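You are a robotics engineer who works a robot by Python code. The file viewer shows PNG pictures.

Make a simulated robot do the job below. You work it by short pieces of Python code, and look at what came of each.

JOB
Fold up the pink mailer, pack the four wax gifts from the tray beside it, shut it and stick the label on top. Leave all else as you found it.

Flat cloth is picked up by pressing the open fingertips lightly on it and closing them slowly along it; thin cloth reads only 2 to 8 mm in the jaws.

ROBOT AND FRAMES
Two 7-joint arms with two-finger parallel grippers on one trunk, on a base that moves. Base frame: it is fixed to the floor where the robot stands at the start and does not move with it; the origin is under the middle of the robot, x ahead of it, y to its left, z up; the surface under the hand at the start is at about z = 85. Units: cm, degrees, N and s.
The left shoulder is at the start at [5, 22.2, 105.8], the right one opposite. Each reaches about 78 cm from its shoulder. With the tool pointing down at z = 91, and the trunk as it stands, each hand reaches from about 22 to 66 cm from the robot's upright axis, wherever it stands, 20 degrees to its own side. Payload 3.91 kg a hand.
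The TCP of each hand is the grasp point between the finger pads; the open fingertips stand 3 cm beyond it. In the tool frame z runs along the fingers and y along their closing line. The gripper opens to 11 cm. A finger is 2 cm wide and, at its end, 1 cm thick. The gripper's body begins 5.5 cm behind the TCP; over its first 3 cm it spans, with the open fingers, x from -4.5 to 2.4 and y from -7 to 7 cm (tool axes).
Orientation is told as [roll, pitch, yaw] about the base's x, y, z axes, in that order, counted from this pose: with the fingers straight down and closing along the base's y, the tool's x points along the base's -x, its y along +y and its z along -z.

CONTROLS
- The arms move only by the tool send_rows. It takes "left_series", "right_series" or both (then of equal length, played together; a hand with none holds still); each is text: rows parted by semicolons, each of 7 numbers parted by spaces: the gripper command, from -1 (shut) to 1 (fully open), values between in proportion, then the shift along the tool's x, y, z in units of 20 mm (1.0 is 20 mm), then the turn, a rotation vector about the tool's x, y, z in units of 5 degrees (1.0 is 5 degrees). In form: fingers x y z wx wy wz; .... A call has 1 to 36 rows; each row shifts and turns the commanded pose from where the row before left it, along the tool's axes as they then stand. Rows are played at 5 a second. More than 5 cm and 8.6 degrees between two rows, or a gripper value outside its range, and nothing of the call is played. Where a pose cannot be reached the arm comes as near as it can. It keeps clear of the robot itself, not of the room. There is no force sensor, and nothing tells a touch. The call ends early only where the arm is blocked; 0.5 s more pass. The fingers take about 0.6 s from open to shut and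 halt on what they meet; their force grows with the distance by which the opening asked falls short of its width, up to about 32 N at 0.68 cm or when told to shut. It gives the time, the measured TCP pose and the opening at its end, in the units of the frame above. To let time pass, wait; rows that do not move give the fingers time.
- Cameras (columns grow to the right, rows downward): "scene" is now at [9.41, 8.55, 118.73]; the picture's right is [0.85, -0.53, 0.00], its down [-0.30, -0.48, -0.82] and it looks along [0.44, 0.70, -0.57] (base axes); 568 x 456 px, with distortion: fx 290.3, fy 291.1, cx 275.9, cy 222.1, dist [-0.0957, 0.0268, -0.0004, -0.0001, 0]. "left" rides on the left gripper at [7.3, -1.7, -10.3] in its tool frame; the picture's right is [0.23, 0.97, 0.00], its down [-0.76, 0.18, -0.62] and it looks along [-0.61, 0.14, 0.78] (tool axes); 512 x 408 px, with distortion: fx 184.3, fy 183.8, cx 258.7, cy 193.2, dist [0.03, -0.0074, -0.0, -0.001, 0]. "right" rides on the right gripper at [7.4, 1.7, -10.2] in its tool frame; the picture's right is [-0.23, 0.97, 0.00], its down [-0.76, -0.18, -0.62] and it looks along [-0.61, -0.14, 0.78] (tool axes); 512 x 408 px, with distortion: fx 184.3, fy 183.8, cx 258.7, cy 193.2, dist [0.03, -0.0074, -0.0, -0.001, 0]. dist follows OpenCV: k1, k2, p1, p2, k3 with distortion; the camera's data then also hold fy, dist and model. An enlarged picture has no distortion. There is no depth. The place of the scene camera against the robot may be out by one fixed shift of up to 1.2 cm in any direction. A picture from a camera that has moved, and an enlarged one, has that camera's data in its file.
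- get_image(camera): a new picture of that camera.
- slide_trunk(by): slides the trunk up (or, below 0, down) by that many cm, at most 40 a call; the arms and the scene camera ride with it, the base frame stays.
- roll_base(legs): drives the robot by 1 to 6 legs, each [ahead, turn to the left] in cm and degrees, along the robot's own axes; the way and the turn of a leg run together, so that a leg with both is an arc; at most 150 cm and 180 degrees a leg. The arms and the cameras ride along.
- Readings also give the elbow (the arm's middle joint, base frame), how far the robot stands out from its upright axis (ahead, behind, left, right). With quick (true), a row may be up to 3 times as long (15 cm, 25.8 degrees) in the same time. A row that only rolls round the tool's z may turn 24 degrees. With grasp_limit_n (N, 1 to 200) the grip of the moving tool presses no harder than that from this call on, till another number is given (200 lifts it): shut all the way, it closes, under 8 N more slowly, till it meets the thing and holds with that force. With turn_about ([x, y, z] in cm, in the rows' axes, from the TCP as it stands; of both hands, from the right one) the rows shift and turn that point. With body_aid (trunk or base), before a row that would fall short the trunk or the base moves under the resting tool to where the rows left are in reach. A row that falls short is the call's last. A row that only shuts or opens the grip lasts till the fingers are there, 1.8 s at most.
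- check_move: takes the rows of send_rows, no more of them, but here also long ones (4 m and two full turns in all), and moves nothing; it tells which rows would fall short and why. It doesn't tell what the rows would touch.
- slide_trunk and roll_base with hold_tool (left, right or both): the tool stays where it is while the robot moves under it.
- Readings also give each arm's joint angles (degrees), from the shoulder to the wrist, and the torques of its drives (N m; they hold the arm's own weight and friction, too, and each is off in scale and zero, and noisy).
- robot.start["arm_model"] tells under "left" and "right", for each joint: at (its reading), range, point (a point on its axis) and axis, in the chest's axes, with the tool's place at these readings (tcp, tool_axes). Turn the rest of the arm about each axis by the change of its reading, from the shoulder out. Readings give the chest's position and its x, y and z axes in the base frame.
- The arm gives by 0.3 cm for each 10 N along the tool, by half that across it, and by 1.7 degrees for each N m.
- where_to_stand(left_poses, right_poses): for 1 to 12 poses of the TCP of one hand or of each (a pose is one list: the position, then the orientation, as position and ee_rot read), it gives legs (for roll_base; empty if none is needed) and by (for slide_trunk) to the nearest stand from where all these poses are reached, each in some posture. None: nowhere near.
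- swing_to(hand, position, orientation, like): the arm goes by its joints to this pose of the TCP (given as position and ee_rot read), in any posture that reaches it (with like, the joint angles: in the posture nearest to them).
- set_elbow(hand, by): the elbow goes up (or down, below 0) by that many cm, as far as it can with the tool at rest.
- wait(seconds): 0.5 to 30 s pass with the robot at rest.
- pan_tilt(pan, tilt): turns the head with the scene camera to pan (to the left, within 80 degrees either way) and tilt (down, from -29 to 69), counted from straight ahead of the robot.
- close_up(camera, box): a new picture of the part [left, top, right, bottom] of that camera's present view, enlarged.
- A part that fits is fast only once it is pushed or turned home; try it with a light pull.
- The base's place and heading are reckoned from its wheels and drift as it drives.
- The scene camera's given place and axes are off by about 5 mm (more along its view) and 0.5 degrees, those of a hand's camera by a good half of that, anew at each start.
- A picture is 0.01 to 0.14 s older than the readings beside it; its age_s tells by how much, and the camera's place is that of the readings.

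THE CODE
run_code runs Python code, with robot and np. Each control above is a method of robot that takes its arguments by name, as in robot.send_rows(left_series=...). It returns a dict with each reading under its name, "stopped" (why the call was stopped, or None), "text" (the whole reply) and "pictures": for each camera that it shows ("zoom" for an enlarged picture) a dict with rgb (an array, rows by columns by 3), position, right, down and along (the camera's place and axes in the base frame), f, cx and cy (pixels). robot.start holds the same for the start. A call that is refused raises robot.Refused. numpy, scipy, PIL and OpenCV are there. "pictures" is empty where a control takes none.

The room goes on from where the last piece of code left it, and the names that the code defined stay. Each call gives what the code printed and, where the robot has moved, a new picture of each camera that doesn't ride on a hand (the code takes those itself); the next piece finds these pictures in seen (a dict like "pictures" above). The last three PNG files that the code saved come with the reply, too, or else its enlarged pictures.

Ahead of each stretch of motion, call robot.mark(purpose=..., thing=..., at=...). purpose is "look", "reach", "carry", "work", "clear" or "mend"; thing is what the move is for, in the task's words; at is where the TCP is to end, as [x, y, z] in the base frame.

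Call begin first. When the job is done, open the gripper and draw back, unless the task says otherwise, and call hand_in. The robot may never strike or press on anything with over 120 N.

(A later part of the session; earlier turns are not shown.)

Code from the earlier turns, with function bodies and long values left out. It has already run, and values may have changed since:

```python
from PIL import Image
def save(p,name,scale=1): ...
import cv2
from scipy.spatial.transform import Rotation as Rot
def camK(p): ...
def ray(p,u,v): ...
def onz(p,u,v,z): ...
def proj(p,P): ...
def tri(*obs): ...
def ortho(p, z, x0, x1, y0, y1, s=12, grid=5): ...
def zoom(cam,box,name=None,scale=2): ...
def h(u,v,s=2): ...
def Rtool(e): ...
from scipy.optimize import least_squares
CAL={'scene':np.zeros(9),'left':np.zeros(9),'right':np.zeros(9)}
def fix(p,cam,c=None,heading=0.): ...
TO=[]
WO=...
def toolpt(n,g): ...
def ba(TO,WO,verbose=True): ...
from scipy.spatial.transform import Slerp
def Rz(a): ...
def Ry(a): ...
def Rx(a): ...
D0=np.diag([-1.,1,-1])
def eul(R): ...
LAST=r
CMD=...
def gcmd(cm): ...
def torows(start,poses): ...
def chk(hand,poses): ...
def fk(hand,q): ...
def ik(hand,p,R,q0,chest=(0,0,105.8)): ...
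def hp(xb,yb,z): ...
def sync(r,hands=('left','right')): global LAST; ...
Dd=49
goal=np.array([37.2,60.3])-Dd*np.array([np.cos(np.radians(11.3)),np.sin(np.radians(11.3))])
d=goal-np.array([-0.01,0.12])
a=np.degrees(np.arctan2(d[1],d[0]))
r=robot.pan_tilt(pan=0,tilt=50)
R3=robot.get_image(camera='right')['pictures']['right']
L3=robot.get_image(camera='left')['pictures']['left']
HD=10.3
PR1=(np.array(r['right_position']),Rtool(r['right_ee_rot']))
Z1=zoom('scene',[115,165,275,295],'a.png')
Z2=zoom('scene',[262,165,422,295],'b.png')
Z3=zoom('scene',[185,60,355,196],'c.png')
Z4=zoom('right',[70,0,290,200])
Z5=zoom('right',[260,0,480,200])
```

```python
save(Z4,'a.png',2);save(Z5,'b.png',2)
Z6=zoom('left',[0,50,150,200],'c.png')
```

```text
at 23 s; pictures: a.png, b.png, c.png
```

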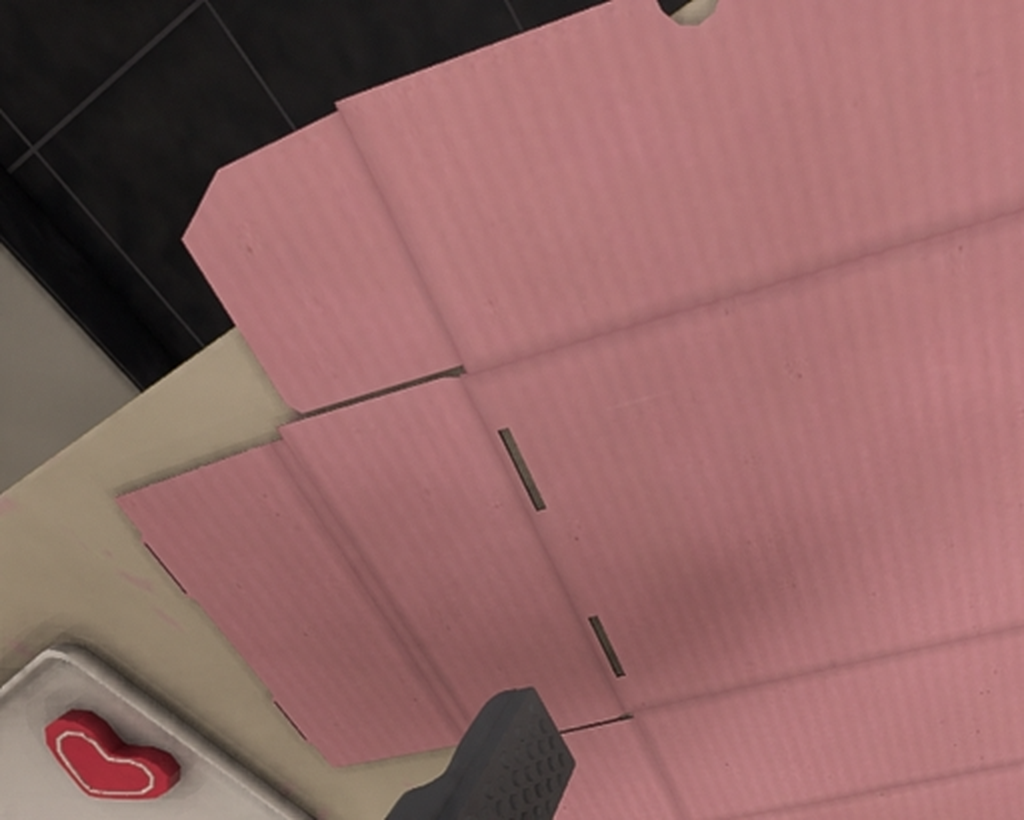

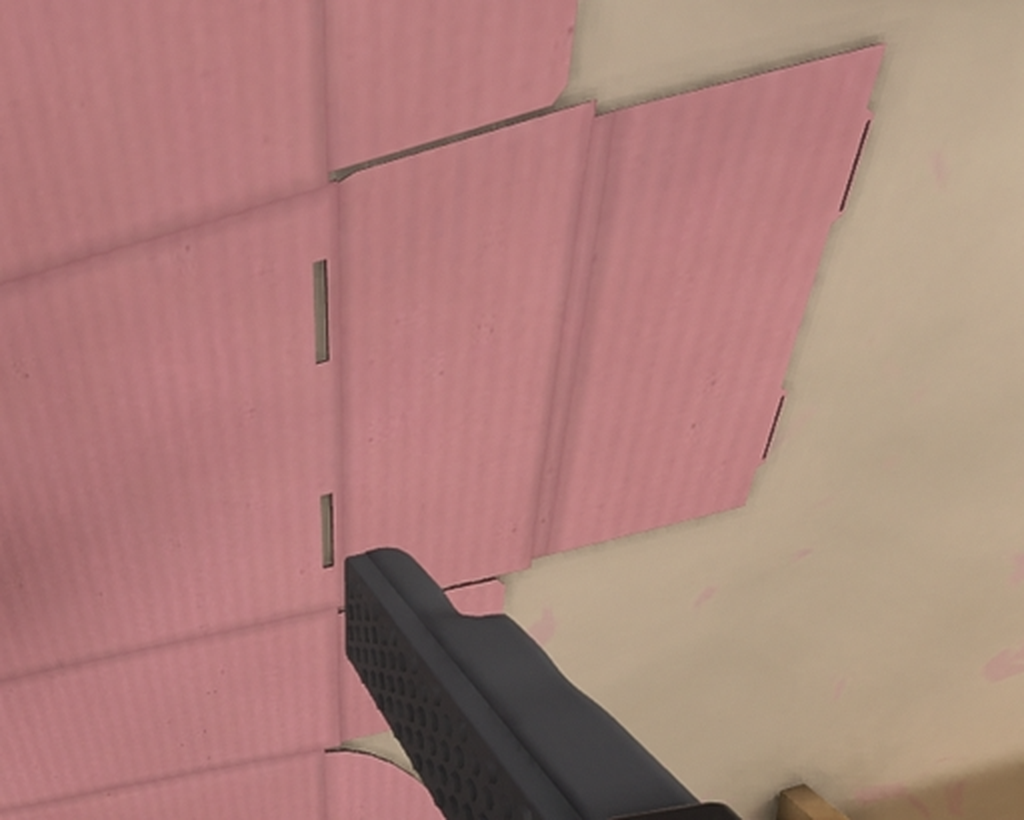

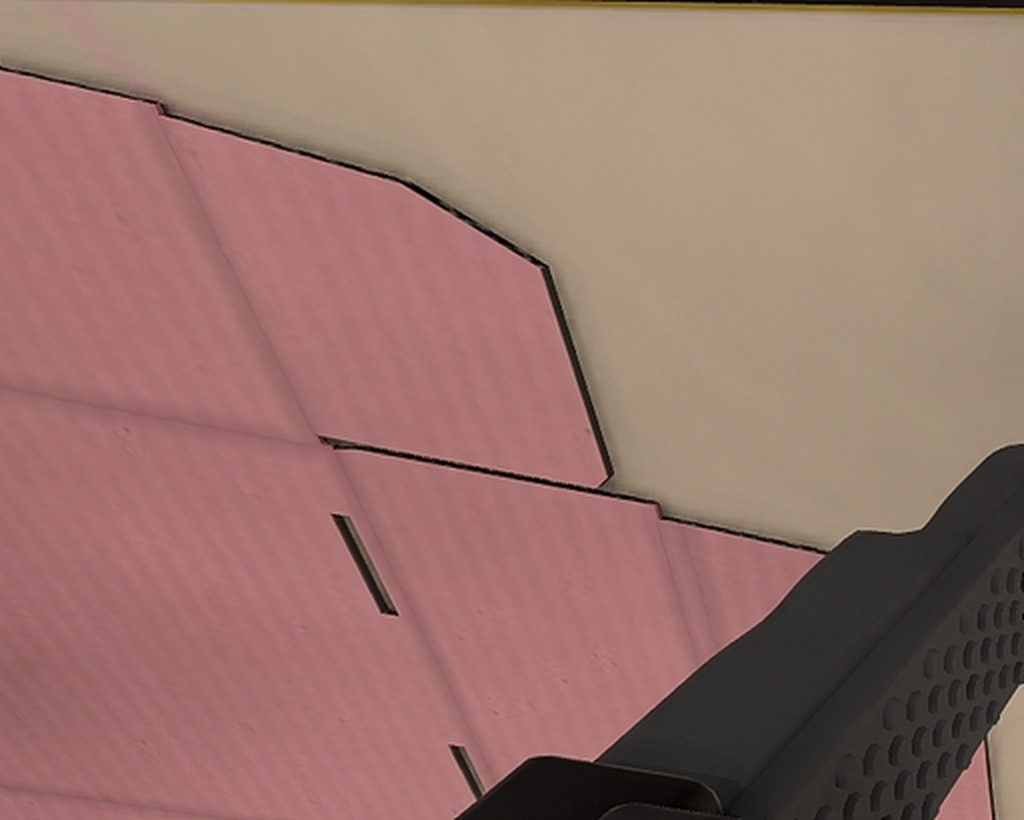

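```python
TO2=list(TO)
for n,uv in zip(['s+2','s+1','s-1','s-2','f++','f-+'],[(232,215),(349,217),(633,220),(750,221),(258,609),(765,613)]): TO2.append((Z3,'scene',PR1,n,uv,HD))
WO2=dict(WO)
def w(*a): return (1,[(p,c,uv,HD) for p,c,uv in a])
WO2.update({
'Rif':w((Z2,'scene',(1077,559)),(Z4,'right',(117,496))),
'Rib':w((Z2,'scene',(936,196)),(Z4,'right',(333,767))),
'Rof':w((Z2,'scene',(786,582)),(Z4,'right',(278,426))),
'Rear':w((Z2,'scene',(800,775)),(Z4,'right',(182,238))),
'Rfw':w((Z2,'scene',(526,841)),(Z4,'right',(335,102))),
'Rs1':w((Z2,'scene',(469,518)),(Z4,'right',(498,431))),
'Rs2':w((Z2,'scene',(456,429)),(Z4,'right',(537,511))),
'Rs3':w((Z2,'scene',(435,303)),(Z4,'right',(589,618))),
'Rs4':w((Z2,'scene',(423,228)),(Z4,'right',(617,677))),
'Lif':w((Z1,'scene',(61,563)),(Z5,'right',(884,43))),
'Lib':w((Z1,'scene',(212,197)),(Z5,'right',(744,506))),
'Lof':w((Z1,'scene',(357,585)),(Z5,'right',(595,101)),(Z6,'left',(657,505))),
'Ls1':w((Z1,'scene',(676,519)),(Z5,'right',(327,260)),(Z6,'left',(345,515))),
'Ls2':w((Z1,'scene',(692,430)),(Z5,'right',(329,361)),(Z6,'left',(398,615))),
'Ls3':w((Z1,'scene',(714,304)),(Z5,'right',(332,494)),(Z6,'left',(462,745))),
'Ls4':w((Z1,'scene',(727,229)),(Z5,'right',(333,566))),
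'Lear':w((Z1,'scene',(340,778)),(Z6,'left',(541,267))),
'Lfw':w((Z1,'scene',(613,842)),(Z6,'left',(156,103))),
})
C,g,z0,X=ba(TO2,WO2);CAL.update(C)
cen=np.mean([X[k] for k in ['Rs1','Rs2','Rs3','Rs4','Ls1','Ls2','Ls3','Ls4']],0)
dv=(X['Lif']+X['Lib']-X['Rif']-X['Rib']);yaw=np.degrees(np.arctan2(-dv[0],dv[1]));print(cen,yaw)
BX={'o':np.array([cen[0],cen[1],z0-0.3]),'yaw':yaw}
def toB(P): return Rz(BX['yaw']).T@(np.array(P)-BX['o'])
def fromB(p): return BX['o']+Rz(BX['yaw'])@np.array(p,float)
for k in X:
    if k[0] in 'LR':print(k,toB(X[k]))
def F(p,cam='scene'): return fix(p,cam,None,HD)
def mb(p,u,v,z=0.3,cam='scene',s=2): return toB(onz(F(p,cam),*h(u,v,s),BX['o'][2]+z))
for n,p,uv in [('front crease',Z2,(250,579)),('back crease',Z2,(250,183)),('lid crease',Z2,(250,27)),('side crease',Z2,(465,400)),('strip1',Z2,(731,400)),('strip2',Z2,(749,400)),('tab',Z2,(1068,509)),('tab',Z2,(1033,431)),('slot in',Z2,(454,518)),('ear crease',Z2,(506,715)),('ear chamf',Z2,(712,821)),('ear top0',Z2,(526,833)),('ear bot',Z2,(755,598)),('ear bot2',Z2,(741,589)),('bear',Z2,(612,58)),('bear',Z2,(638,169)),('bear',Z2,(536,36)),('bear crease',Z2,(410,110)),('tuck crease',Z3,(560,491)),('tuck end',Z3,(560,399)),('dust crease',Z3,(845,610)),('dust',Z3,(1001,534)),('dust',Z3,(1018,613)),('dust',Z3,(960,678)),('dust',Z3,(910,708)),('dust',Z3,(862,717)),('dustL',Z3,(135,534)),('dustL',Z3,(312,491)),('tuckL',Z3,(326,490)),('dustL0',Z3,(310,500))]:
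    print(n,mb(p,*uv))
print('edge',mb(Z2,785,697,0),mb(Z2,1130,631,0),mb(Z1,700,902,0))
```

```text
{'scene': array([-0.1 ,  1.01, -0.14,  0.25, -0.26,  0.42, -0.32, -0.78,  0.05]), 'left': array([ 0.1 ,  0.07,  0.41, -0.24,  0.48,  0.14,  0.  ,  0.  ,  0.  ]), 'right': array([ 0.08, -0.05,  0.09,  0.18,  0.15, -0.08,  0.  ,  0.  ,  0.  ])} [ 2.34  2.52  4.59 -6.45  0.93  5.62  2.98] 85.24823596374219 sd z0 0.07511325092272496 rms 0.5884899137151289 max 2.8903834913526008
[38.79 60.69 85.25] 10.901703165684225
Rif [ -7.08 -27.86   0.3 ]
Rib [  7.05 -27.95   0.3 ]
Rof [ -7.81 -19.69   0.3 ]
Rear [-13.68 -18.73   0.3 ]
Rfw [-15.46 -11.55   0.3 ]
Rs1 [ -5.63 -11.4    0.3 ]
Rs2 [ -2.46 -11.42   0.3 ]
Rs3 [  2.46 -11.39   0.3 ]
Rs4 [  5.62 -11.39   0.3 ]
Lif [-7.08 27.82  0.3 ]
Lib [ 7.04 27.85  0.3 ]
Lof [-7.73 19.75  0.28]
Ls1 [-5.63 11.4   0.3 ]
Ls2 [-2.44 11.42  0.3 ]
Ls3 [ 2.46 11.4   0.3 ]
Ls4 [ 5.61 11.38  0.3 ]
Lear [-13.6   18.78   0.29]
Lfw [-15.39  11.66   0.29]
front crease [-7.65 -5.21  0.3 ]
back crease [ 7.63 -6.07  0.3 ]
lid crease [15.31 -6.49  0.3 ]
side crease [ -1.38 -11.82   0.3 ]
strip1 [ -1.39 -19.59   0.3 ]
strip2 [ -1.4  -20.12   0.3 ]
tab [ -5.36 -28.19   0.3 ]
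tab [ -2.57 -28.08   0.3 ]
slot in [ -5.62 -10.99   0.3 ]
ear crease [-11.88 -11.56   0.3 ]
ear chamf [-14.91 -16.25   0.3 ]
ear top0 [-15.21 -11.59   0.3 ]
ear bot [ -8.3  -18.77   0.3 ]
ear bot2 [ -8.01 -18.46   0.3 ]
bear [ 13.7  -18.73   0.3 ]
bear [  8.28 -18.63   0.3 ]
bear [ 14.84 -16.31   0.3 ]
bear crease [ 11.08 -11.56   0.3 ]
tuck crease [30.24  0.4   0.3 ]
tuck end [37.37  0.45  0.3 ]
dust crease [ 22.15 -10.77   0.3 ]
dust [ 27.24 -17.6    0.3 ]
dust [ 21.98 -17.51   0.3 ]
dust [ 17.98 -14.72   0.3 ]
dust [ 16.23 -12.65   0.3 ]
dust [ 15.71 -10.82   0.3 ]
dustL [27.12 17.58  0.3 ]
dustL [30.2  10.71  0.3 ]
tuckL [30.28 10.14  0.3 ]
dustL0 [29.55 10.73  0.3 ]
edge [-11.2 -19.   -0. ] [ -9.19 -28.74   0.  ] [-16.85   9.32   0.  ]
at 23 s; pictures: none, as the robot has not moved
```

```python
from scipy.interpolate import PchipInterpolator
def Wp(p,Rb,gcm,tip=True):
    # box-frame pose of fingertip centre (or TCP) -> world TCP pose
    R=Rz(BX['yaw'])@Rb;P=fromB(p)
    if tip:P=P-3*R[:,2]
    return (P,R,gcmd(gcm))
def RB(yaw=0,pitch=0,roll=0):
    # pitch>0: fingers point ahead; roll>0: fingers point to the left; yaw about tool axis first
    return Rx(roll)@Ry(-pitch)@Rz(yaw)@D0
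def plan(hand,wps,v=14,w=36,start=None,n=None,ease=True):
    st=CMD[hand] if start is None else start
    pts=[tuple(st)]+[tuple(x[:3]) for x in wps]
    vs=[(x[3] if len(x)>3 else v) for x in wps]
    T=[0]
    for i in range(1,len(pts)):
        dl=np.linalg.norm(pts[i][0]-pts[i-1][0]);da=np.degrees(Rot.from_matrix(pts[i-1][1].T@pts[i][1]).magnitude())
        T.append(T[-1]+max(dl/vs[i-1],da/w,abs(pts[i][2]-pts[i-1][2])*0.3,0.02))
    T=np.array(T);sl=Slerp(T,Rot.from_matrix([p[1] for p in pts]))
    P=PchipInterpolator(T,np.array([p[0] for p in pts])) if len(pts)>2 else (lambda t:pts[0][0]+(pts[1][0]-pts[0][0])*t/T[-1])
    N=n or max(1,int(np.ceil(T[-1]*5))+(1 if ease else 0))
    while True:
        if ease and N>3:
            wts=np.ones(N);wts[0]=wts[-1]=0.5
        else: wts=np.ones(N)
        ts=np.minimum(np.cumsum(wts)/wts.sum()*T[-1],T[-1])
        out=[(np.array(P(t)),sl(t).as_matrix(),float(np.interp(t,T,[p[2] for p in pts]))) for t in ts]
        a=[tuple(st)]+out
        if all(np.linalg.norm(a[i+1][0]-a[i][0])<4.8 and np.degrees(Rot.from_matrix(a[i][1].T@a[i+1][1]).magnitude())<8.4 for i in range(N)): return out
        N+=1
def pad(l,r_):
    n=max(len(l or []),len(r_ or []))
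    if l: l=l+[l[-1]]*(n-len(l))
    if r_: r_=r_+[r_[-1]]*(n-len(r_))
    return l,r_,n
def check(left=None,right=None,sl=None,sr=None):
    l,r_,n=pad(left,right);k=int(np.ceil(n/36));a={}
    idx=list(range(n-1,-1,-k))[::-1]
    if l:a['left_series']=torows(CMD['left'],[l[i] for i in idx])
    if r_:a['right_series']=torows(CMD['right'],[r_[i] for i in idx])
    return '%d rows (step %d): '%(n,k)+robot.check_move(**a)['text']
def status(r):
    for hd in('left','right'):
        P=np.array(r[hd+'_position']);R=Rtool(r[hd+'_ee_rot'])
        e=Rz(BX['yaw']).T@(P-CMD[hd][0]);er=Rz(BX['yaw']).T@np.degrees(Rot.from_matrix(R@CMD[hd][1].T).as_rotvec())
        print(hd,'tipB',toB(P+3*R[:,2]),'err',e,'rot',er,'open',r[hd+'_opening'],'q',r[hd+'_joint angles'],'elb',toB(r[hd+'_elbow']).round(0))
    print('t',r['t'],'stopped',r['stopped'])
def go(left=None,right=None,quiet=False,**kw):
    global LAST
    l,r_,n=pad(left,right)
    k=int(np.ceil(n/36));m=int(np.ceil(n/k))
    for i in range(0,n,m):
        a={}
        if l:a['left_series']=torows(CMD['left'],l[i:i+m])
        if r_:a['right_series']=torows(CMD['right'],r_[i:i+m])
        r=robot.send_rows(**a,**kw);LAST=r
        if l:CMD['left']=list(l[min(i+m,n)-1])
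        if r_:CMD['right']=list(r_[min(i+m,n)-1])
        if r['stopped']:
            print('STOPPED',r['text']);status(r);raise RuntimeError('stopped')
    if not quiet:status(r)
    return r
def snap(cam,name=None,scale=2):
    p=robot.get_image(camera=cam)['pictures'][cam]
    if name:save(p,name,scale)
    return p
def frontpose(beta,off=0.,y=-9.8,phi=35,s=2.2,back=0.):
    b=np.radians(beta);f=np.radians(phi)
    H=np.array([-7.65,0.15]);d=np.array([-np.cos(b),np.sin(b)]);n=np.array([-np.sin(b),-np.cos(b)])
    z=np.array([np.sin(f),-np.cos(f)]);m=np.array([np.cos(f),np.sin(f)])
    C=H+7.75*d+0.13*n+s*z if beta<90-phi else H+(7.75-s)*d+0.13*n
    T=C-m*(1+off)-back*z
    return Wp([T[0],y,T[1]],RB(0,phi,0),0)
Rpl=plan('right',[Wp([-12,-9.8,11],RB(0,18),4),frontpose(0,0.8,back=4.5),frontpose(0,0.8)+(8,)])
Lpl=plan('left',[Wp([-3,10,8],RB(),9),Wp([-1,5.2,1.5],RB(),9)],v=16)
print(check(Lpl,Rpl))
arc=plan('right',[frontpose(b) for b in range(0,121,10)],v=6,start=Rpl[-1])
print(check(Lpl,Rpl+arc))
```

```text
15 rows (step 1): every row is in reach
29 rows (step 1): every row is in reach
at 23 s; pictures: scene
```

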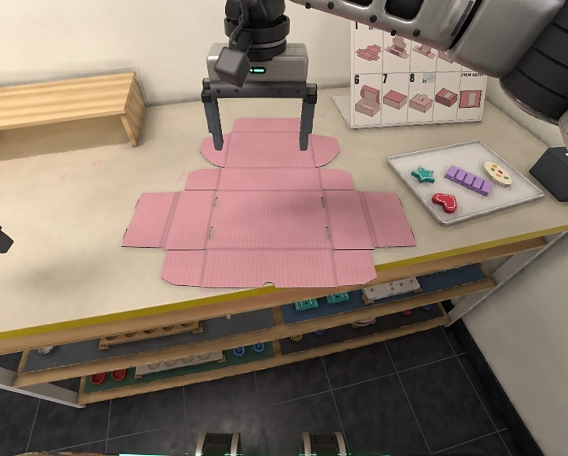

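```python
robot.mark(purpose='reach',thing='pink mailer: base and front wall',at=list(map(float,Rpl[-1][0])))
Lpl=plan('left',[Wp([-3,10,8],RB(),9),Wp([-1,5.2,1.5],RB(),9),Wp([-1,5.2,0.0],RB(),9)+(2.5,)],v=16)
r=go(Lpl,Rpl)
print(r['left_joint torques'])
snap('right','r.png');Z=zoom('scene',[180,150,400,320],'a.png')
```

```text
left tipB [-1.21  5.07  0.39] err [-0.22 -0.13  0.39] rot [-0.1 -0.1 -0. ] open 9.01 q [67.5, 17.6, -80.0, 78.7, 68.4, -88.4, 60.0] elb [-17.  29.  24.]
right tipB [-15.51  -9.76  -2.9 ] err [ 0.09  0.02 -0.09] rot [ 0.08 -0.3   0.26] open 0.01 q [69.5, 30.4, -119.8, 130.2, -163.9, 87.8, -64.6] elb [-21. -36.  25.]
t 27.1 stopped None
[10.28, -0.55, 4.25, 1.2, 0.09, 0.39, -0.19]
at 27 s; pictures: scene, r.png, a.png
```

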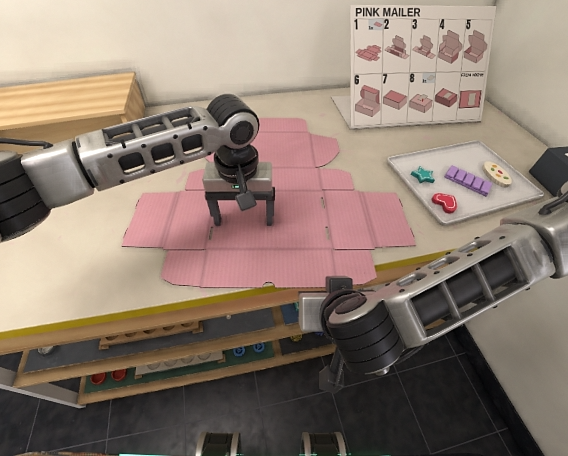

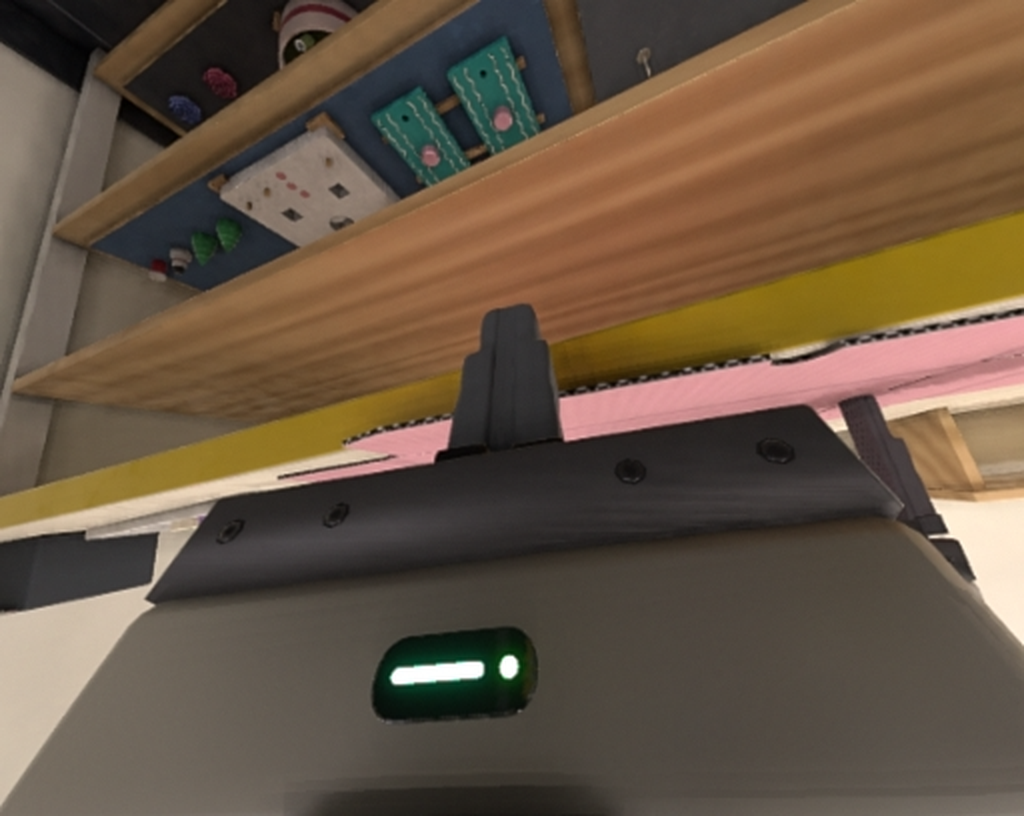

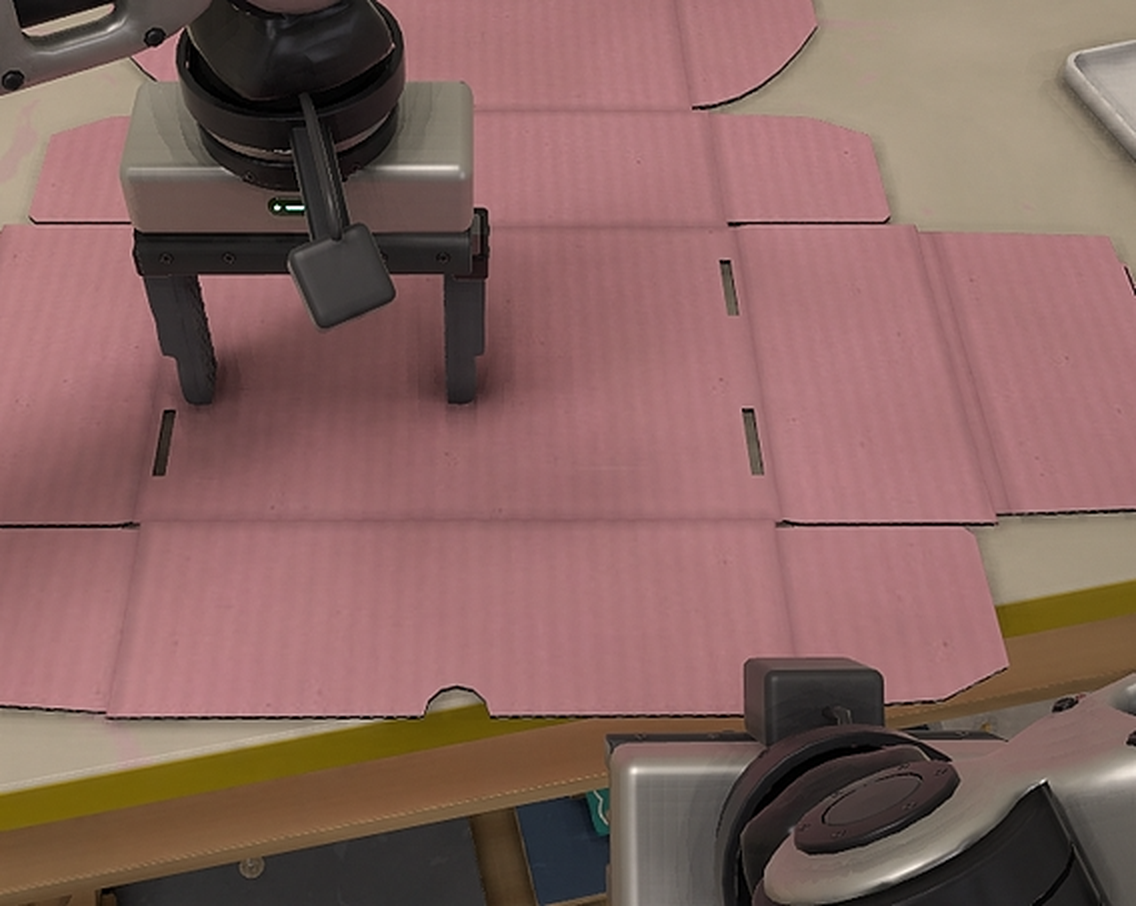

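```python
robot.mark(purpose='work',thing='front wall of the mailer',at=list(map(float,frontpose(115)[0])))
arc=plan('right',[frontpose(b) for b in list(range(0,111,10))+[115]],v=6)
r=go(None,arc)
print(r['right_joint torques'])
LA=snap('left','l.png')
Z=zoom('scene',[170,170,370,320],'a.png')
```

```text
left tipB [-1.08  5.35  0.36] err [-0.09  0.15  0.36] rot [-0.1 -0.2 -0. ] open 9.0 q [67.5, 17.7, -80.0, 78.7, 68.4, -88.3, 60.0] elb [-17.  29.  24.]
right tipB [-6.4  -9.78  4.62] err [-0.16  0.02 -0.04] rot [-0.08 -0.    0.04] open 0.01 q [82.5, 34.2, -108.3, 124.4, -143.9, 79.8, -79.1] elb [-19. -37.  31.]
t 30.1 stopped None
[11.49, 0.52, 7.62, 1.13, -1.14, -0.22, 0.02]
at 30 s; pictures: scene, l.png, a.png
```

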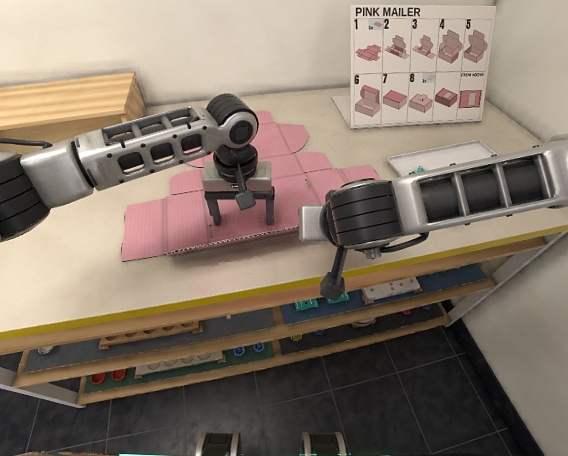

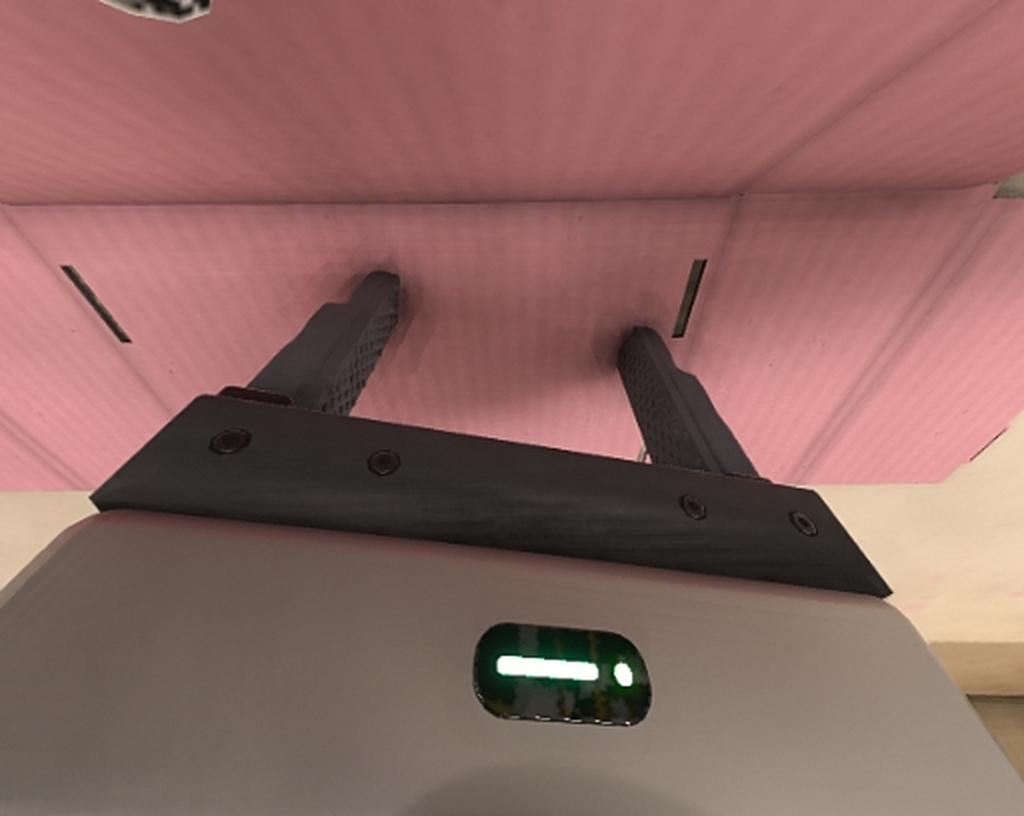

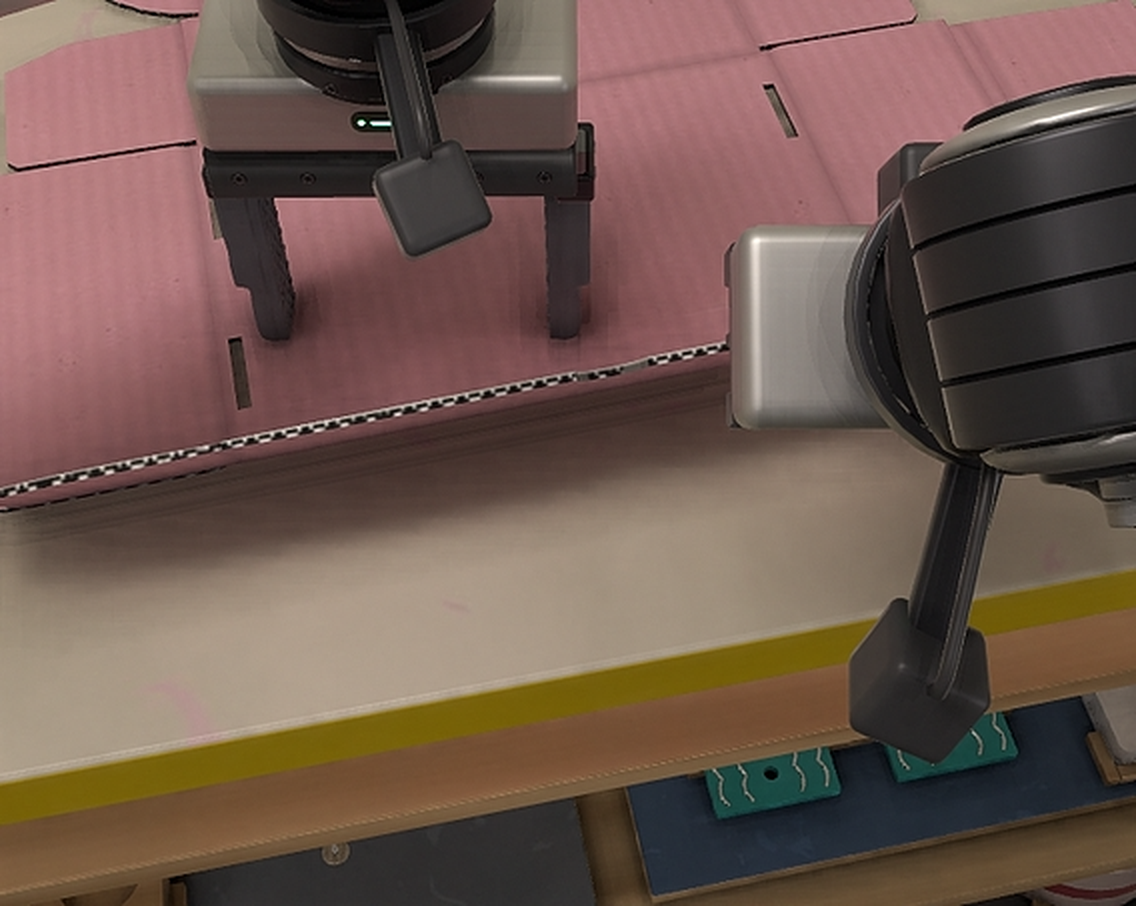

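```python
TH=0.27
def mir(P): return [(x,-y) for x,y in P]
def mirx(P): return [(-x,y) for x,y in P]
ear=[(8.0,11.58),(8.0,18.45),(8.3,18.75),(13.65,18.75),(14.9,16.3),(15.2,11.58)]
inner=[(-7.07,20.2),(-7.07,27.87),(-5.45,27.87),(-5.35,28.17),(-2.7,28.17),(-2.6,27.87),(2.6,27.87),(2.7,28.17),(5.35,28.17),(5.45,27.87),(7.07,27.87),(7.07,20.2)]
dust=[(15.7,10.75),(16.2,12.65),(18.0,14.75),(22,17.55),(27.2,17.55),(29.55,10.75)]
# name: parent, hinge point, axis (positive = fold inward/up), polygon
PAN={'base':(None,None,None,[(-7.65,-11.85),(-7.65,11.85),(7.65,11.85),(7.65,-11.85)]),
'front':('base',(-7.65,0),(0,1),[(-7.65,-11.58),(-15.42,-11.58),(-15.42,11.58),(-7.65,11.58)]),
'back':('base',(7.65,0),(0,-1),[(7.65,-11.58),(15.31,-11.58),(15.31,11.58),(7.65,11.58)]),
'lid':('back',(15.31,0),(0,-1),[(15.31,-10.75),(30.25,-10.75),(30.25,10.75),(15.31,10.75)]),
'tuck':('lid',(30.25,0),(0,-1),[(30.25,-10.15),(35.6,-10.15),(36.9,-9.6),(37.37,-8.4),(37.37,8.4),(36.9,9.6),(35.6,10.15),(30.25,10.15)])}
for s,sg,m in(('L',1,lambda P:P),('R',-1,mir)):
    PAN['eF'+s]=('front',(0,11.58*sg),(sg,0),m(mirx(ear)))
    PAN['eB'+s]=('back',(0,11.58*sg),(sg,0),m(ear))
    PAN['d'+s]=('lid',(0,10.75*sg),(sg,0),m(dust))
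    PAN['o'+s]=('base',(0,11.85*sg),(sg,0),m([(-7.75,11.85),(-7.75,19.65),(7.75,19.65),(7.75,11.85)]))
    PAN['s'+s]=('o'+s,(0,19.65*sg),(sg,0),m([(-7.3,19.65),(-7.3,20.2),(7.3,20.2),(7.3,19.65)]))
    PAN['i'+s]=('s'+s,(0,20.2*sg),(sg,0),m(inner))
SLOTS=[[(a*2.45,b*11.0),(a*5.62,b*11.0),(a*5.62,b*11.4),(a*2.45,b*11.4)] for a in(1,-1) for b in(1,-1)]
BX['o'][2]=85.05
ST={k:0. for k in PAN if k!='base'};ST.update(x=BX['o'][0],y=BX['o'][1],yaw=BX['yaw'],z=85.05,rx=0.,ry=0.)
def Tpan(n,S):
    if n=='base':
        T=np.eye(4);T[:3,:3]=Rz(S['yaw'])@Ry(S['ry'])@Rx(S['rx']);T[:3,3]=[S['x'],S['y'],S['z']];return T
    par,hp_,ax,_=PAN[n];R=Rot.from_rotvec(np.radians(S[n])*np.array([*ax,0.])).as_matrix();p=np.array([*hp_,TH/2])
    M=np.eye(4);M[:3,:3]=R;M[:3,3]=p-R@p;return Tpan(par,S)@M
def mp(n,x,y,z=TH,S=None): return (Tpan(n,S or ST)@np.array([x,y,z,1.]))[:3]
def setB():
    BX['o']=np.array([ST['x'],ST['y'],85.05]);BX['yaw']=ST['yaw']
def overlay(p,cam,name,S=None,s=2,only=None,z=TH):
    S=S or ST;q=F(p,cam);im=cv2.resize(p['rgb'],None,fx=s,fy=s,interpolation=cv2.INTER_CUBIC)
    polys=[(n,PAN[n][3]) for n in PAN if only is None or n in only]+[('base',P) for P in SLOTS]
    for n,P in polys:
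        T=Tpan(n,S);P=np.array(P)
        for i in range(len(P)):
            a,b=P[i],P[(i+1)%len(P)];k=max(2,int(np.linalg.norm(a-b)*2.5))
            L=np.linspace(a,b,k);W=(np.c_[L,np.full(k,z),np.ones(k)]@T.T)[:,:3]
            for u,v in (proj(q,W)+.5)*s-.5:
                if 0<=u<im.shape[1] and 0<=v<im.shape[0]: cv2.circle(im,(int(round(u)),int(round(v))),1,(0,255,255) if n=='base' else (0,255,0),-1)
    Image.fromarray(im).save(name)
def fit(obs,keys,s=2,apply=True):
    # obs: (pic,cam,(u,v),panel,pt) or with (ptA,ptB) for a point on a line
    def res(x):
        S=dict(ST);S.update(zip(keys,x));r=[]
        for o in obs:
            p,cam,uv,n=o[:4];q=F(p,cam);c,d=ray(q,*h(*uv,s))
            A=mp(n,*o[4],S=S)
            if len(o)==5:
                e=np.cross(d,A-c);r+=list(e)
            else:
                B=mp(n,*o[5],S=S);m=np.cross(d,B-A);r.append((A-c)@m/np.linalg.norm(m))
        return np.r_[r,(x-x0)*1e-4]
    x0=np.array([ST[k] for k in keys],float);so=least_squares(res,x0)
    print('fit',{k:round(float(v),2) for k,v in zip(keys,so.x)},'max res %.2f'%abs(so.fun).max())
    if apply: ST.update(zip(keys,map(float,so.x)))
    return so
ST['front']=75
fit([(Z,'scene',(238,408),'base',(-5.62,11.4)),(Z,'scene',(241,338),'base',(-2.45,11.0)),(Z,'scene',(797,135),'base',(2.45,-11.4)),(Z,'scene',(763,85),'base',(5.62,-11.0)),(Z,'scene',(945,20),'oR',(7.75,-19.65)),(Z,'scene',(8,72),'eBL',(13.65,18.75)),
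 (Z,'scene',(226,446),'front',(-15.42,-11,TH/2),(-15.42,11,TH/2)),(Z,'scene',(700,352),'front',(-15.42,-11,TH/2),(-15.42,11,TH/2))],['x','y','yaw','front'])
setB();overlay(Z,'scene','a.png');overlay(LA,'left','l.png');status(LAST)
```

```text
fit {'x': 41.53, 'y': 62.56, 'yaw': 24.64, 'front': 57.08} max res 0.10
left tipB [-3.05  4.89  0.26] err [-0.05  0.17  0.36] rot [-0.14 -0.17 -0.  ] open 9.0 q [67.5, 17.7, -80.0, 78.7, 68.4, -88.3, 60.0] elb [-13.  32.  24.]
right tipB [-11.81  -8.54   4.52] err [-0.15  0.06 -0.04] rot [-0.08  0.02  0.04] open 0.01 q [82.5, 34.2, -108.3, 124.4, -143.9, 79.8, -79.1] elb [-31. -32.  31.]
t 30.1 stopped None
at 30 s; pictures: a.png, l.png
```

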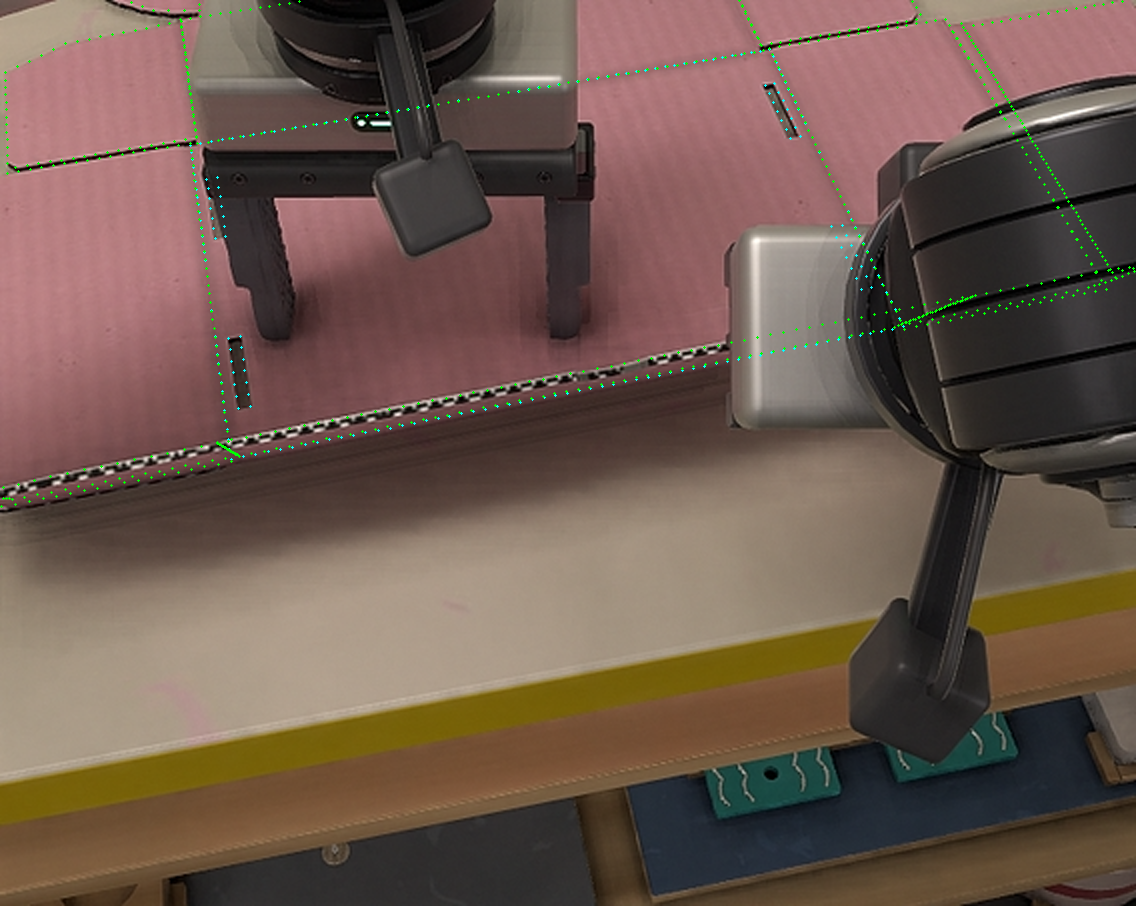

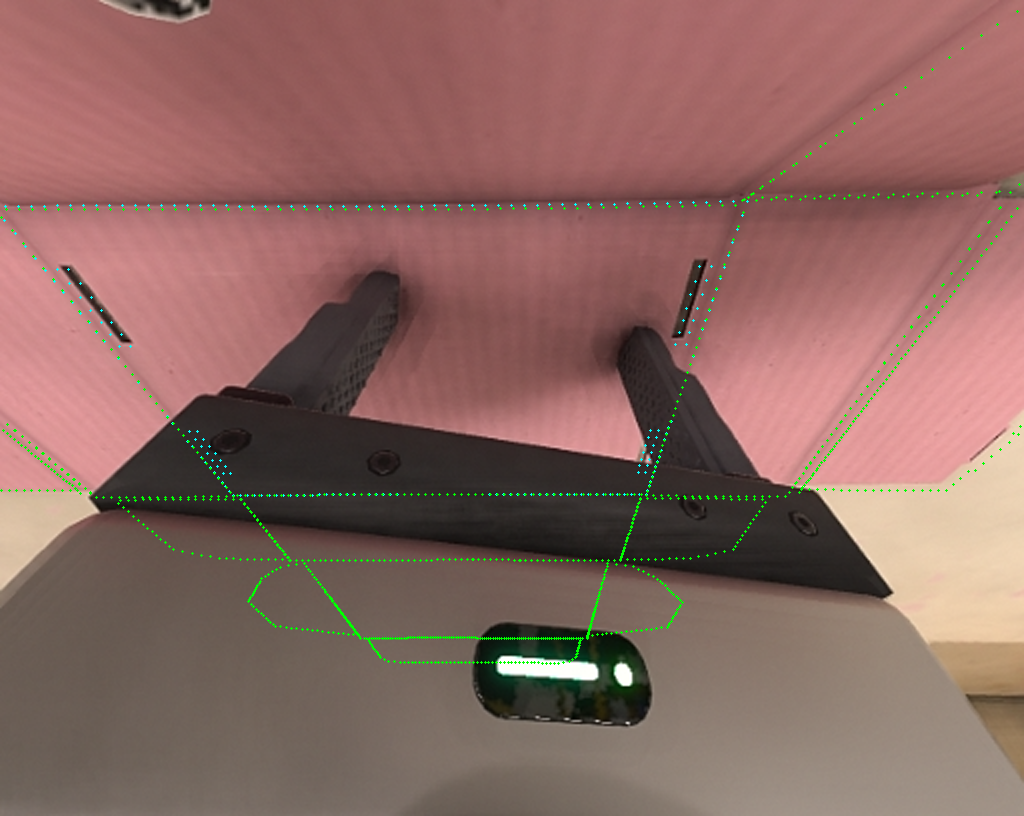

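```python
robot.mark(purpose='work',thing='front wall of the mailer',at=list(map(float,frontpose(115,y=-8.5,s=1.3)[0])))
p,R,gv=CMD['left']
Lp=plan('left',[(p+np.array([0,0,-0.4]),R,gv)],v=1.0,n=2)
Rw=[]
for b,s in [(63,1.7),(72,1.6),(82,1.5),(92,1.4)]:
    P,Rr_,gv=frontpose(b,y=-8.55,s=s)
    tip=P+3*Rr_[:,2]
    f=(b-57)/58;Rn=Slerp([0,1],Rot.from_matrix([CMD['right'][1],Rr_]))(min(1,f*1.3)).as_matrix()
    Rw.append((tip-3*Rn[:,2],Rn,gv))
Rp=[tuple(CMD['right'])]*2+plan('right',Rw,v=4)
print(check(Lp,Rp))
r=go(Lp,Rp);print(r['left_joint torques'],r['right_joint torques'])
LA=snap('left');Z=zoom('scene',[170,150,370,310])
S_=dict(ST);S_['front']=92
overlay(Z,'scene','a.png',S_);overlay(LA,'left','l.png',S_)
```

```text
8 rows (step 1): every row is in reach
left tipB [-3.03  4.83  0.25] err [-0.04  0.11  0.75] rot [-0.09 -0.39  0.3 ] open 9.01 q [67.5, 17.5, -80.0, 78.4, 68.1, -88.3, 60.1] elb [-13.  32.  24.]
right tipB [-8.49 -8.48  6.03] err [-0.12  0.07  0.1 ] rot [-0.09 -0.1   0.16] open 0.01 q [86.3, 36.5, -107.9, 120.1, -139.6, 68.2, -93.6] elb [-32. -33.  32.]
t 32.0 stopped None
[6.27, -0.57, 1.75, 1.36, 0.88, 0.1, -0.29] [12.12, 1.17, 7.18, 0.16, -1.1, -0.19, 0.03]
at 32 s; pictures: scene, a.png, l.png
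```

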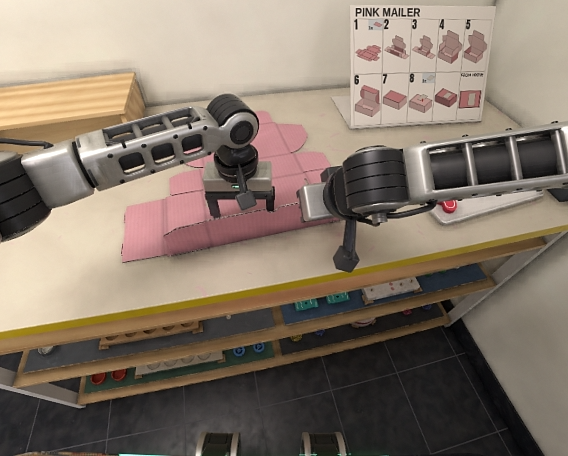

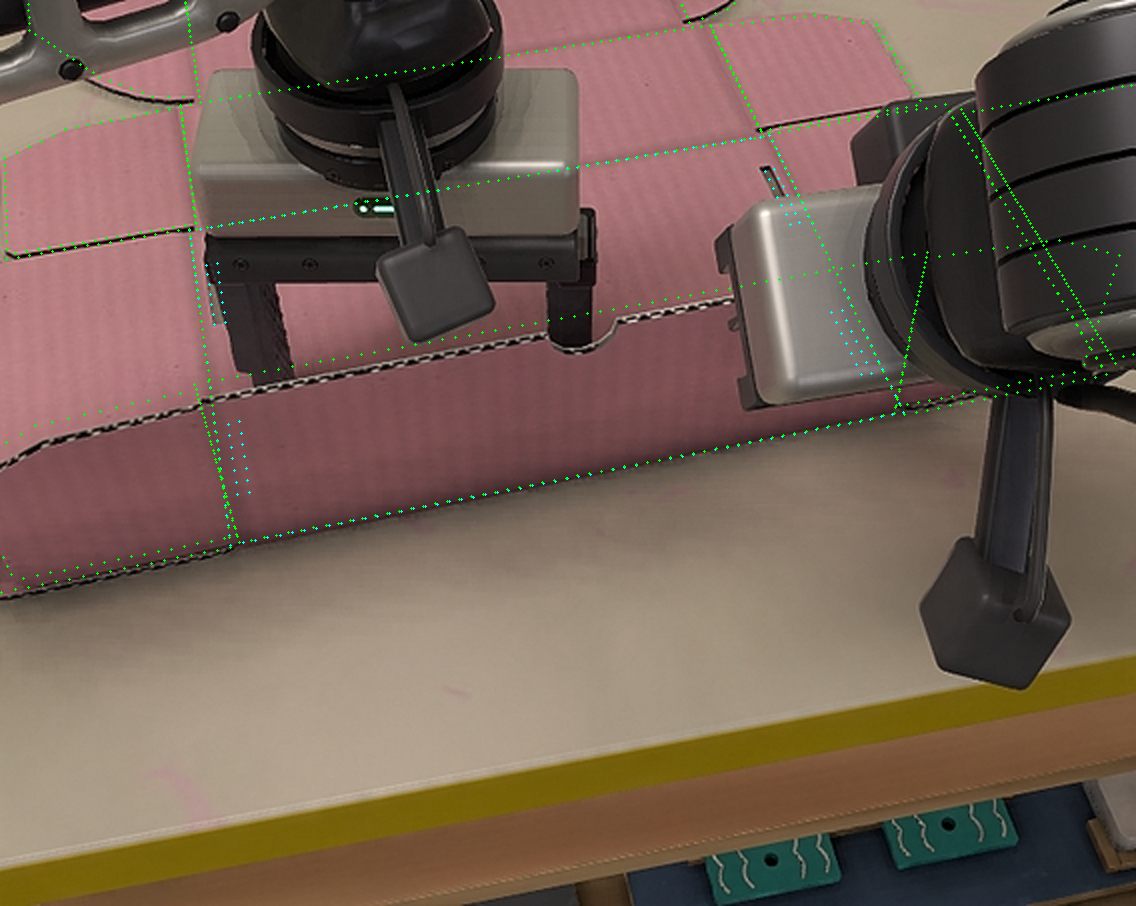

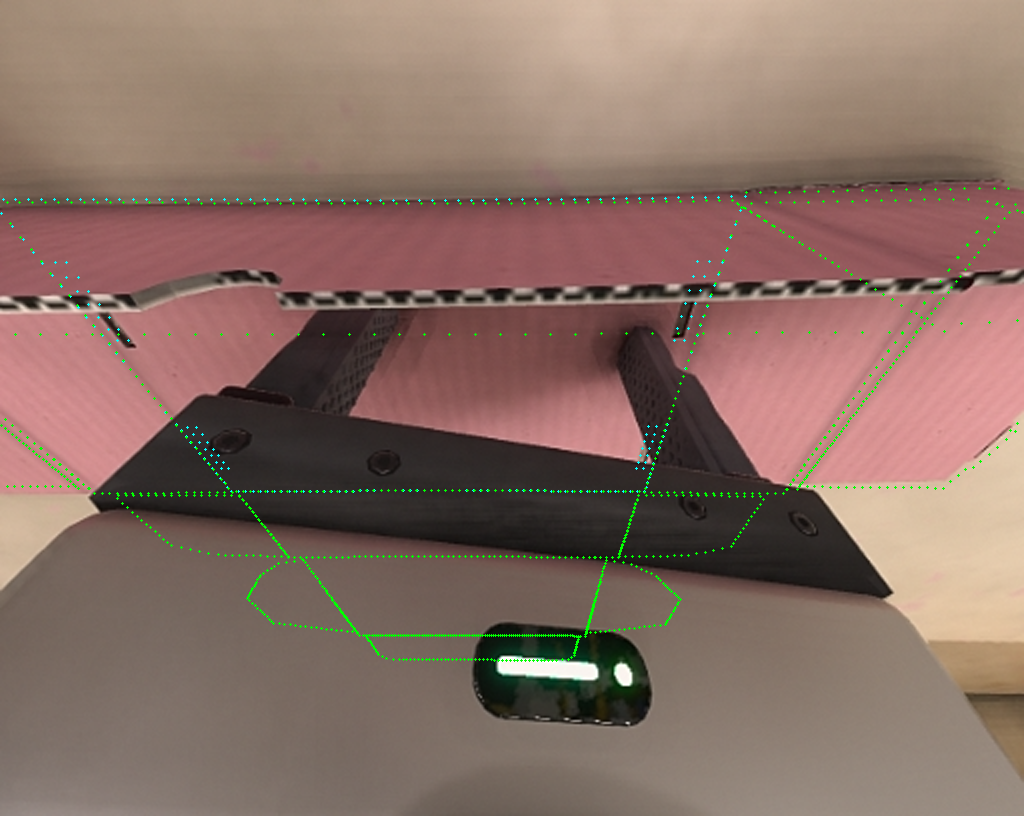

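```python
robot.mark(purpose='work',thing='front wall of the mailer',at=list(map(float,frontpose(111,y=-8.5,s=1.2)[0])))
Rp=plan('right',[frontpose(101,y=-8.55,s=1.3),frontpose(111,y=-8.55,s=1.2)],v=4)
r=go(None,Rp);print(r['right_joint torques'])
LA1=snap('left')
robot.mark(purpose='reach',thing='front right ear of the mailer',at=list(map(float,Wp([-13.5,-16,4.5],RB(0,15),0)[0])))
Rp=plan('right',[Wp([-11,-10,6.3],RB(0,32),0),Wp([-13.5,-16,5],RB(0,15),0)],v=9)
print(check(None,Rp))
r=go(None,Rp);print(r['right_joint torques'])
LA=snap('left');Z=zoom('scene',[170,150,370,310])
S_=dict(ST);S_['front']=105
overlay(LA1,'left','b.png',S_,only=['base','front'])
S_['front']=80
overlay(Z,'scene','a.png',S_);overlay(LA,'left','l.png',S_,only=['base','front'])
```

```text
left tipB [-3.01  4.72  0.28] err [-0.   -0.01  0.78] rot [-0.02 -0.1   0.3 ] open 9.0 q [67.5, 17.4, -79.9, 78.1, 68.3, -88.3, 60.0] elb [-13.  32.  24.]
right tipB [-6.56 -8.44  5.88] err [-0.32  0.11  0.14] rot [-0.08  0.1   0.1 ] open 0.01 q [86.8, 35.7, -107.8, 115.5, -137.2, 63.6, -99.1] elb [-32. -33.  32.]
t 33.2 stopped None
[11.81, 0.41, 7.61, -0.98, -1.21, -0.34, 0.07]
8 rows (step 1): every row is in reach
left tipB [-3.01  4.71  0.28] err [-0.02 -0.01  0.78] rot [-0.07 -0.29  0.3 ] open 9.01 q [67.6, 17.5, -80.2, 78.3, 68.3, -88.2, 60.2] elb [-13.  32.  24.]
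right tipB [-13.35 -15.97   5.03] err [0.14 0.02 0.03] rot [ 0.1  -0.2   0.09] open 0.01 q [93.0, 48.8, -110.5, 117.0, -110.3, 64.4, -120.6] elb [-37. -37.  35.]
t 35.8 stopped None
[9.44, -0.35, 6.09, 0.43, -0.13, -0.2, 0.05]
at 36 s; pictures: scene, b.png, a.png, l.png
```

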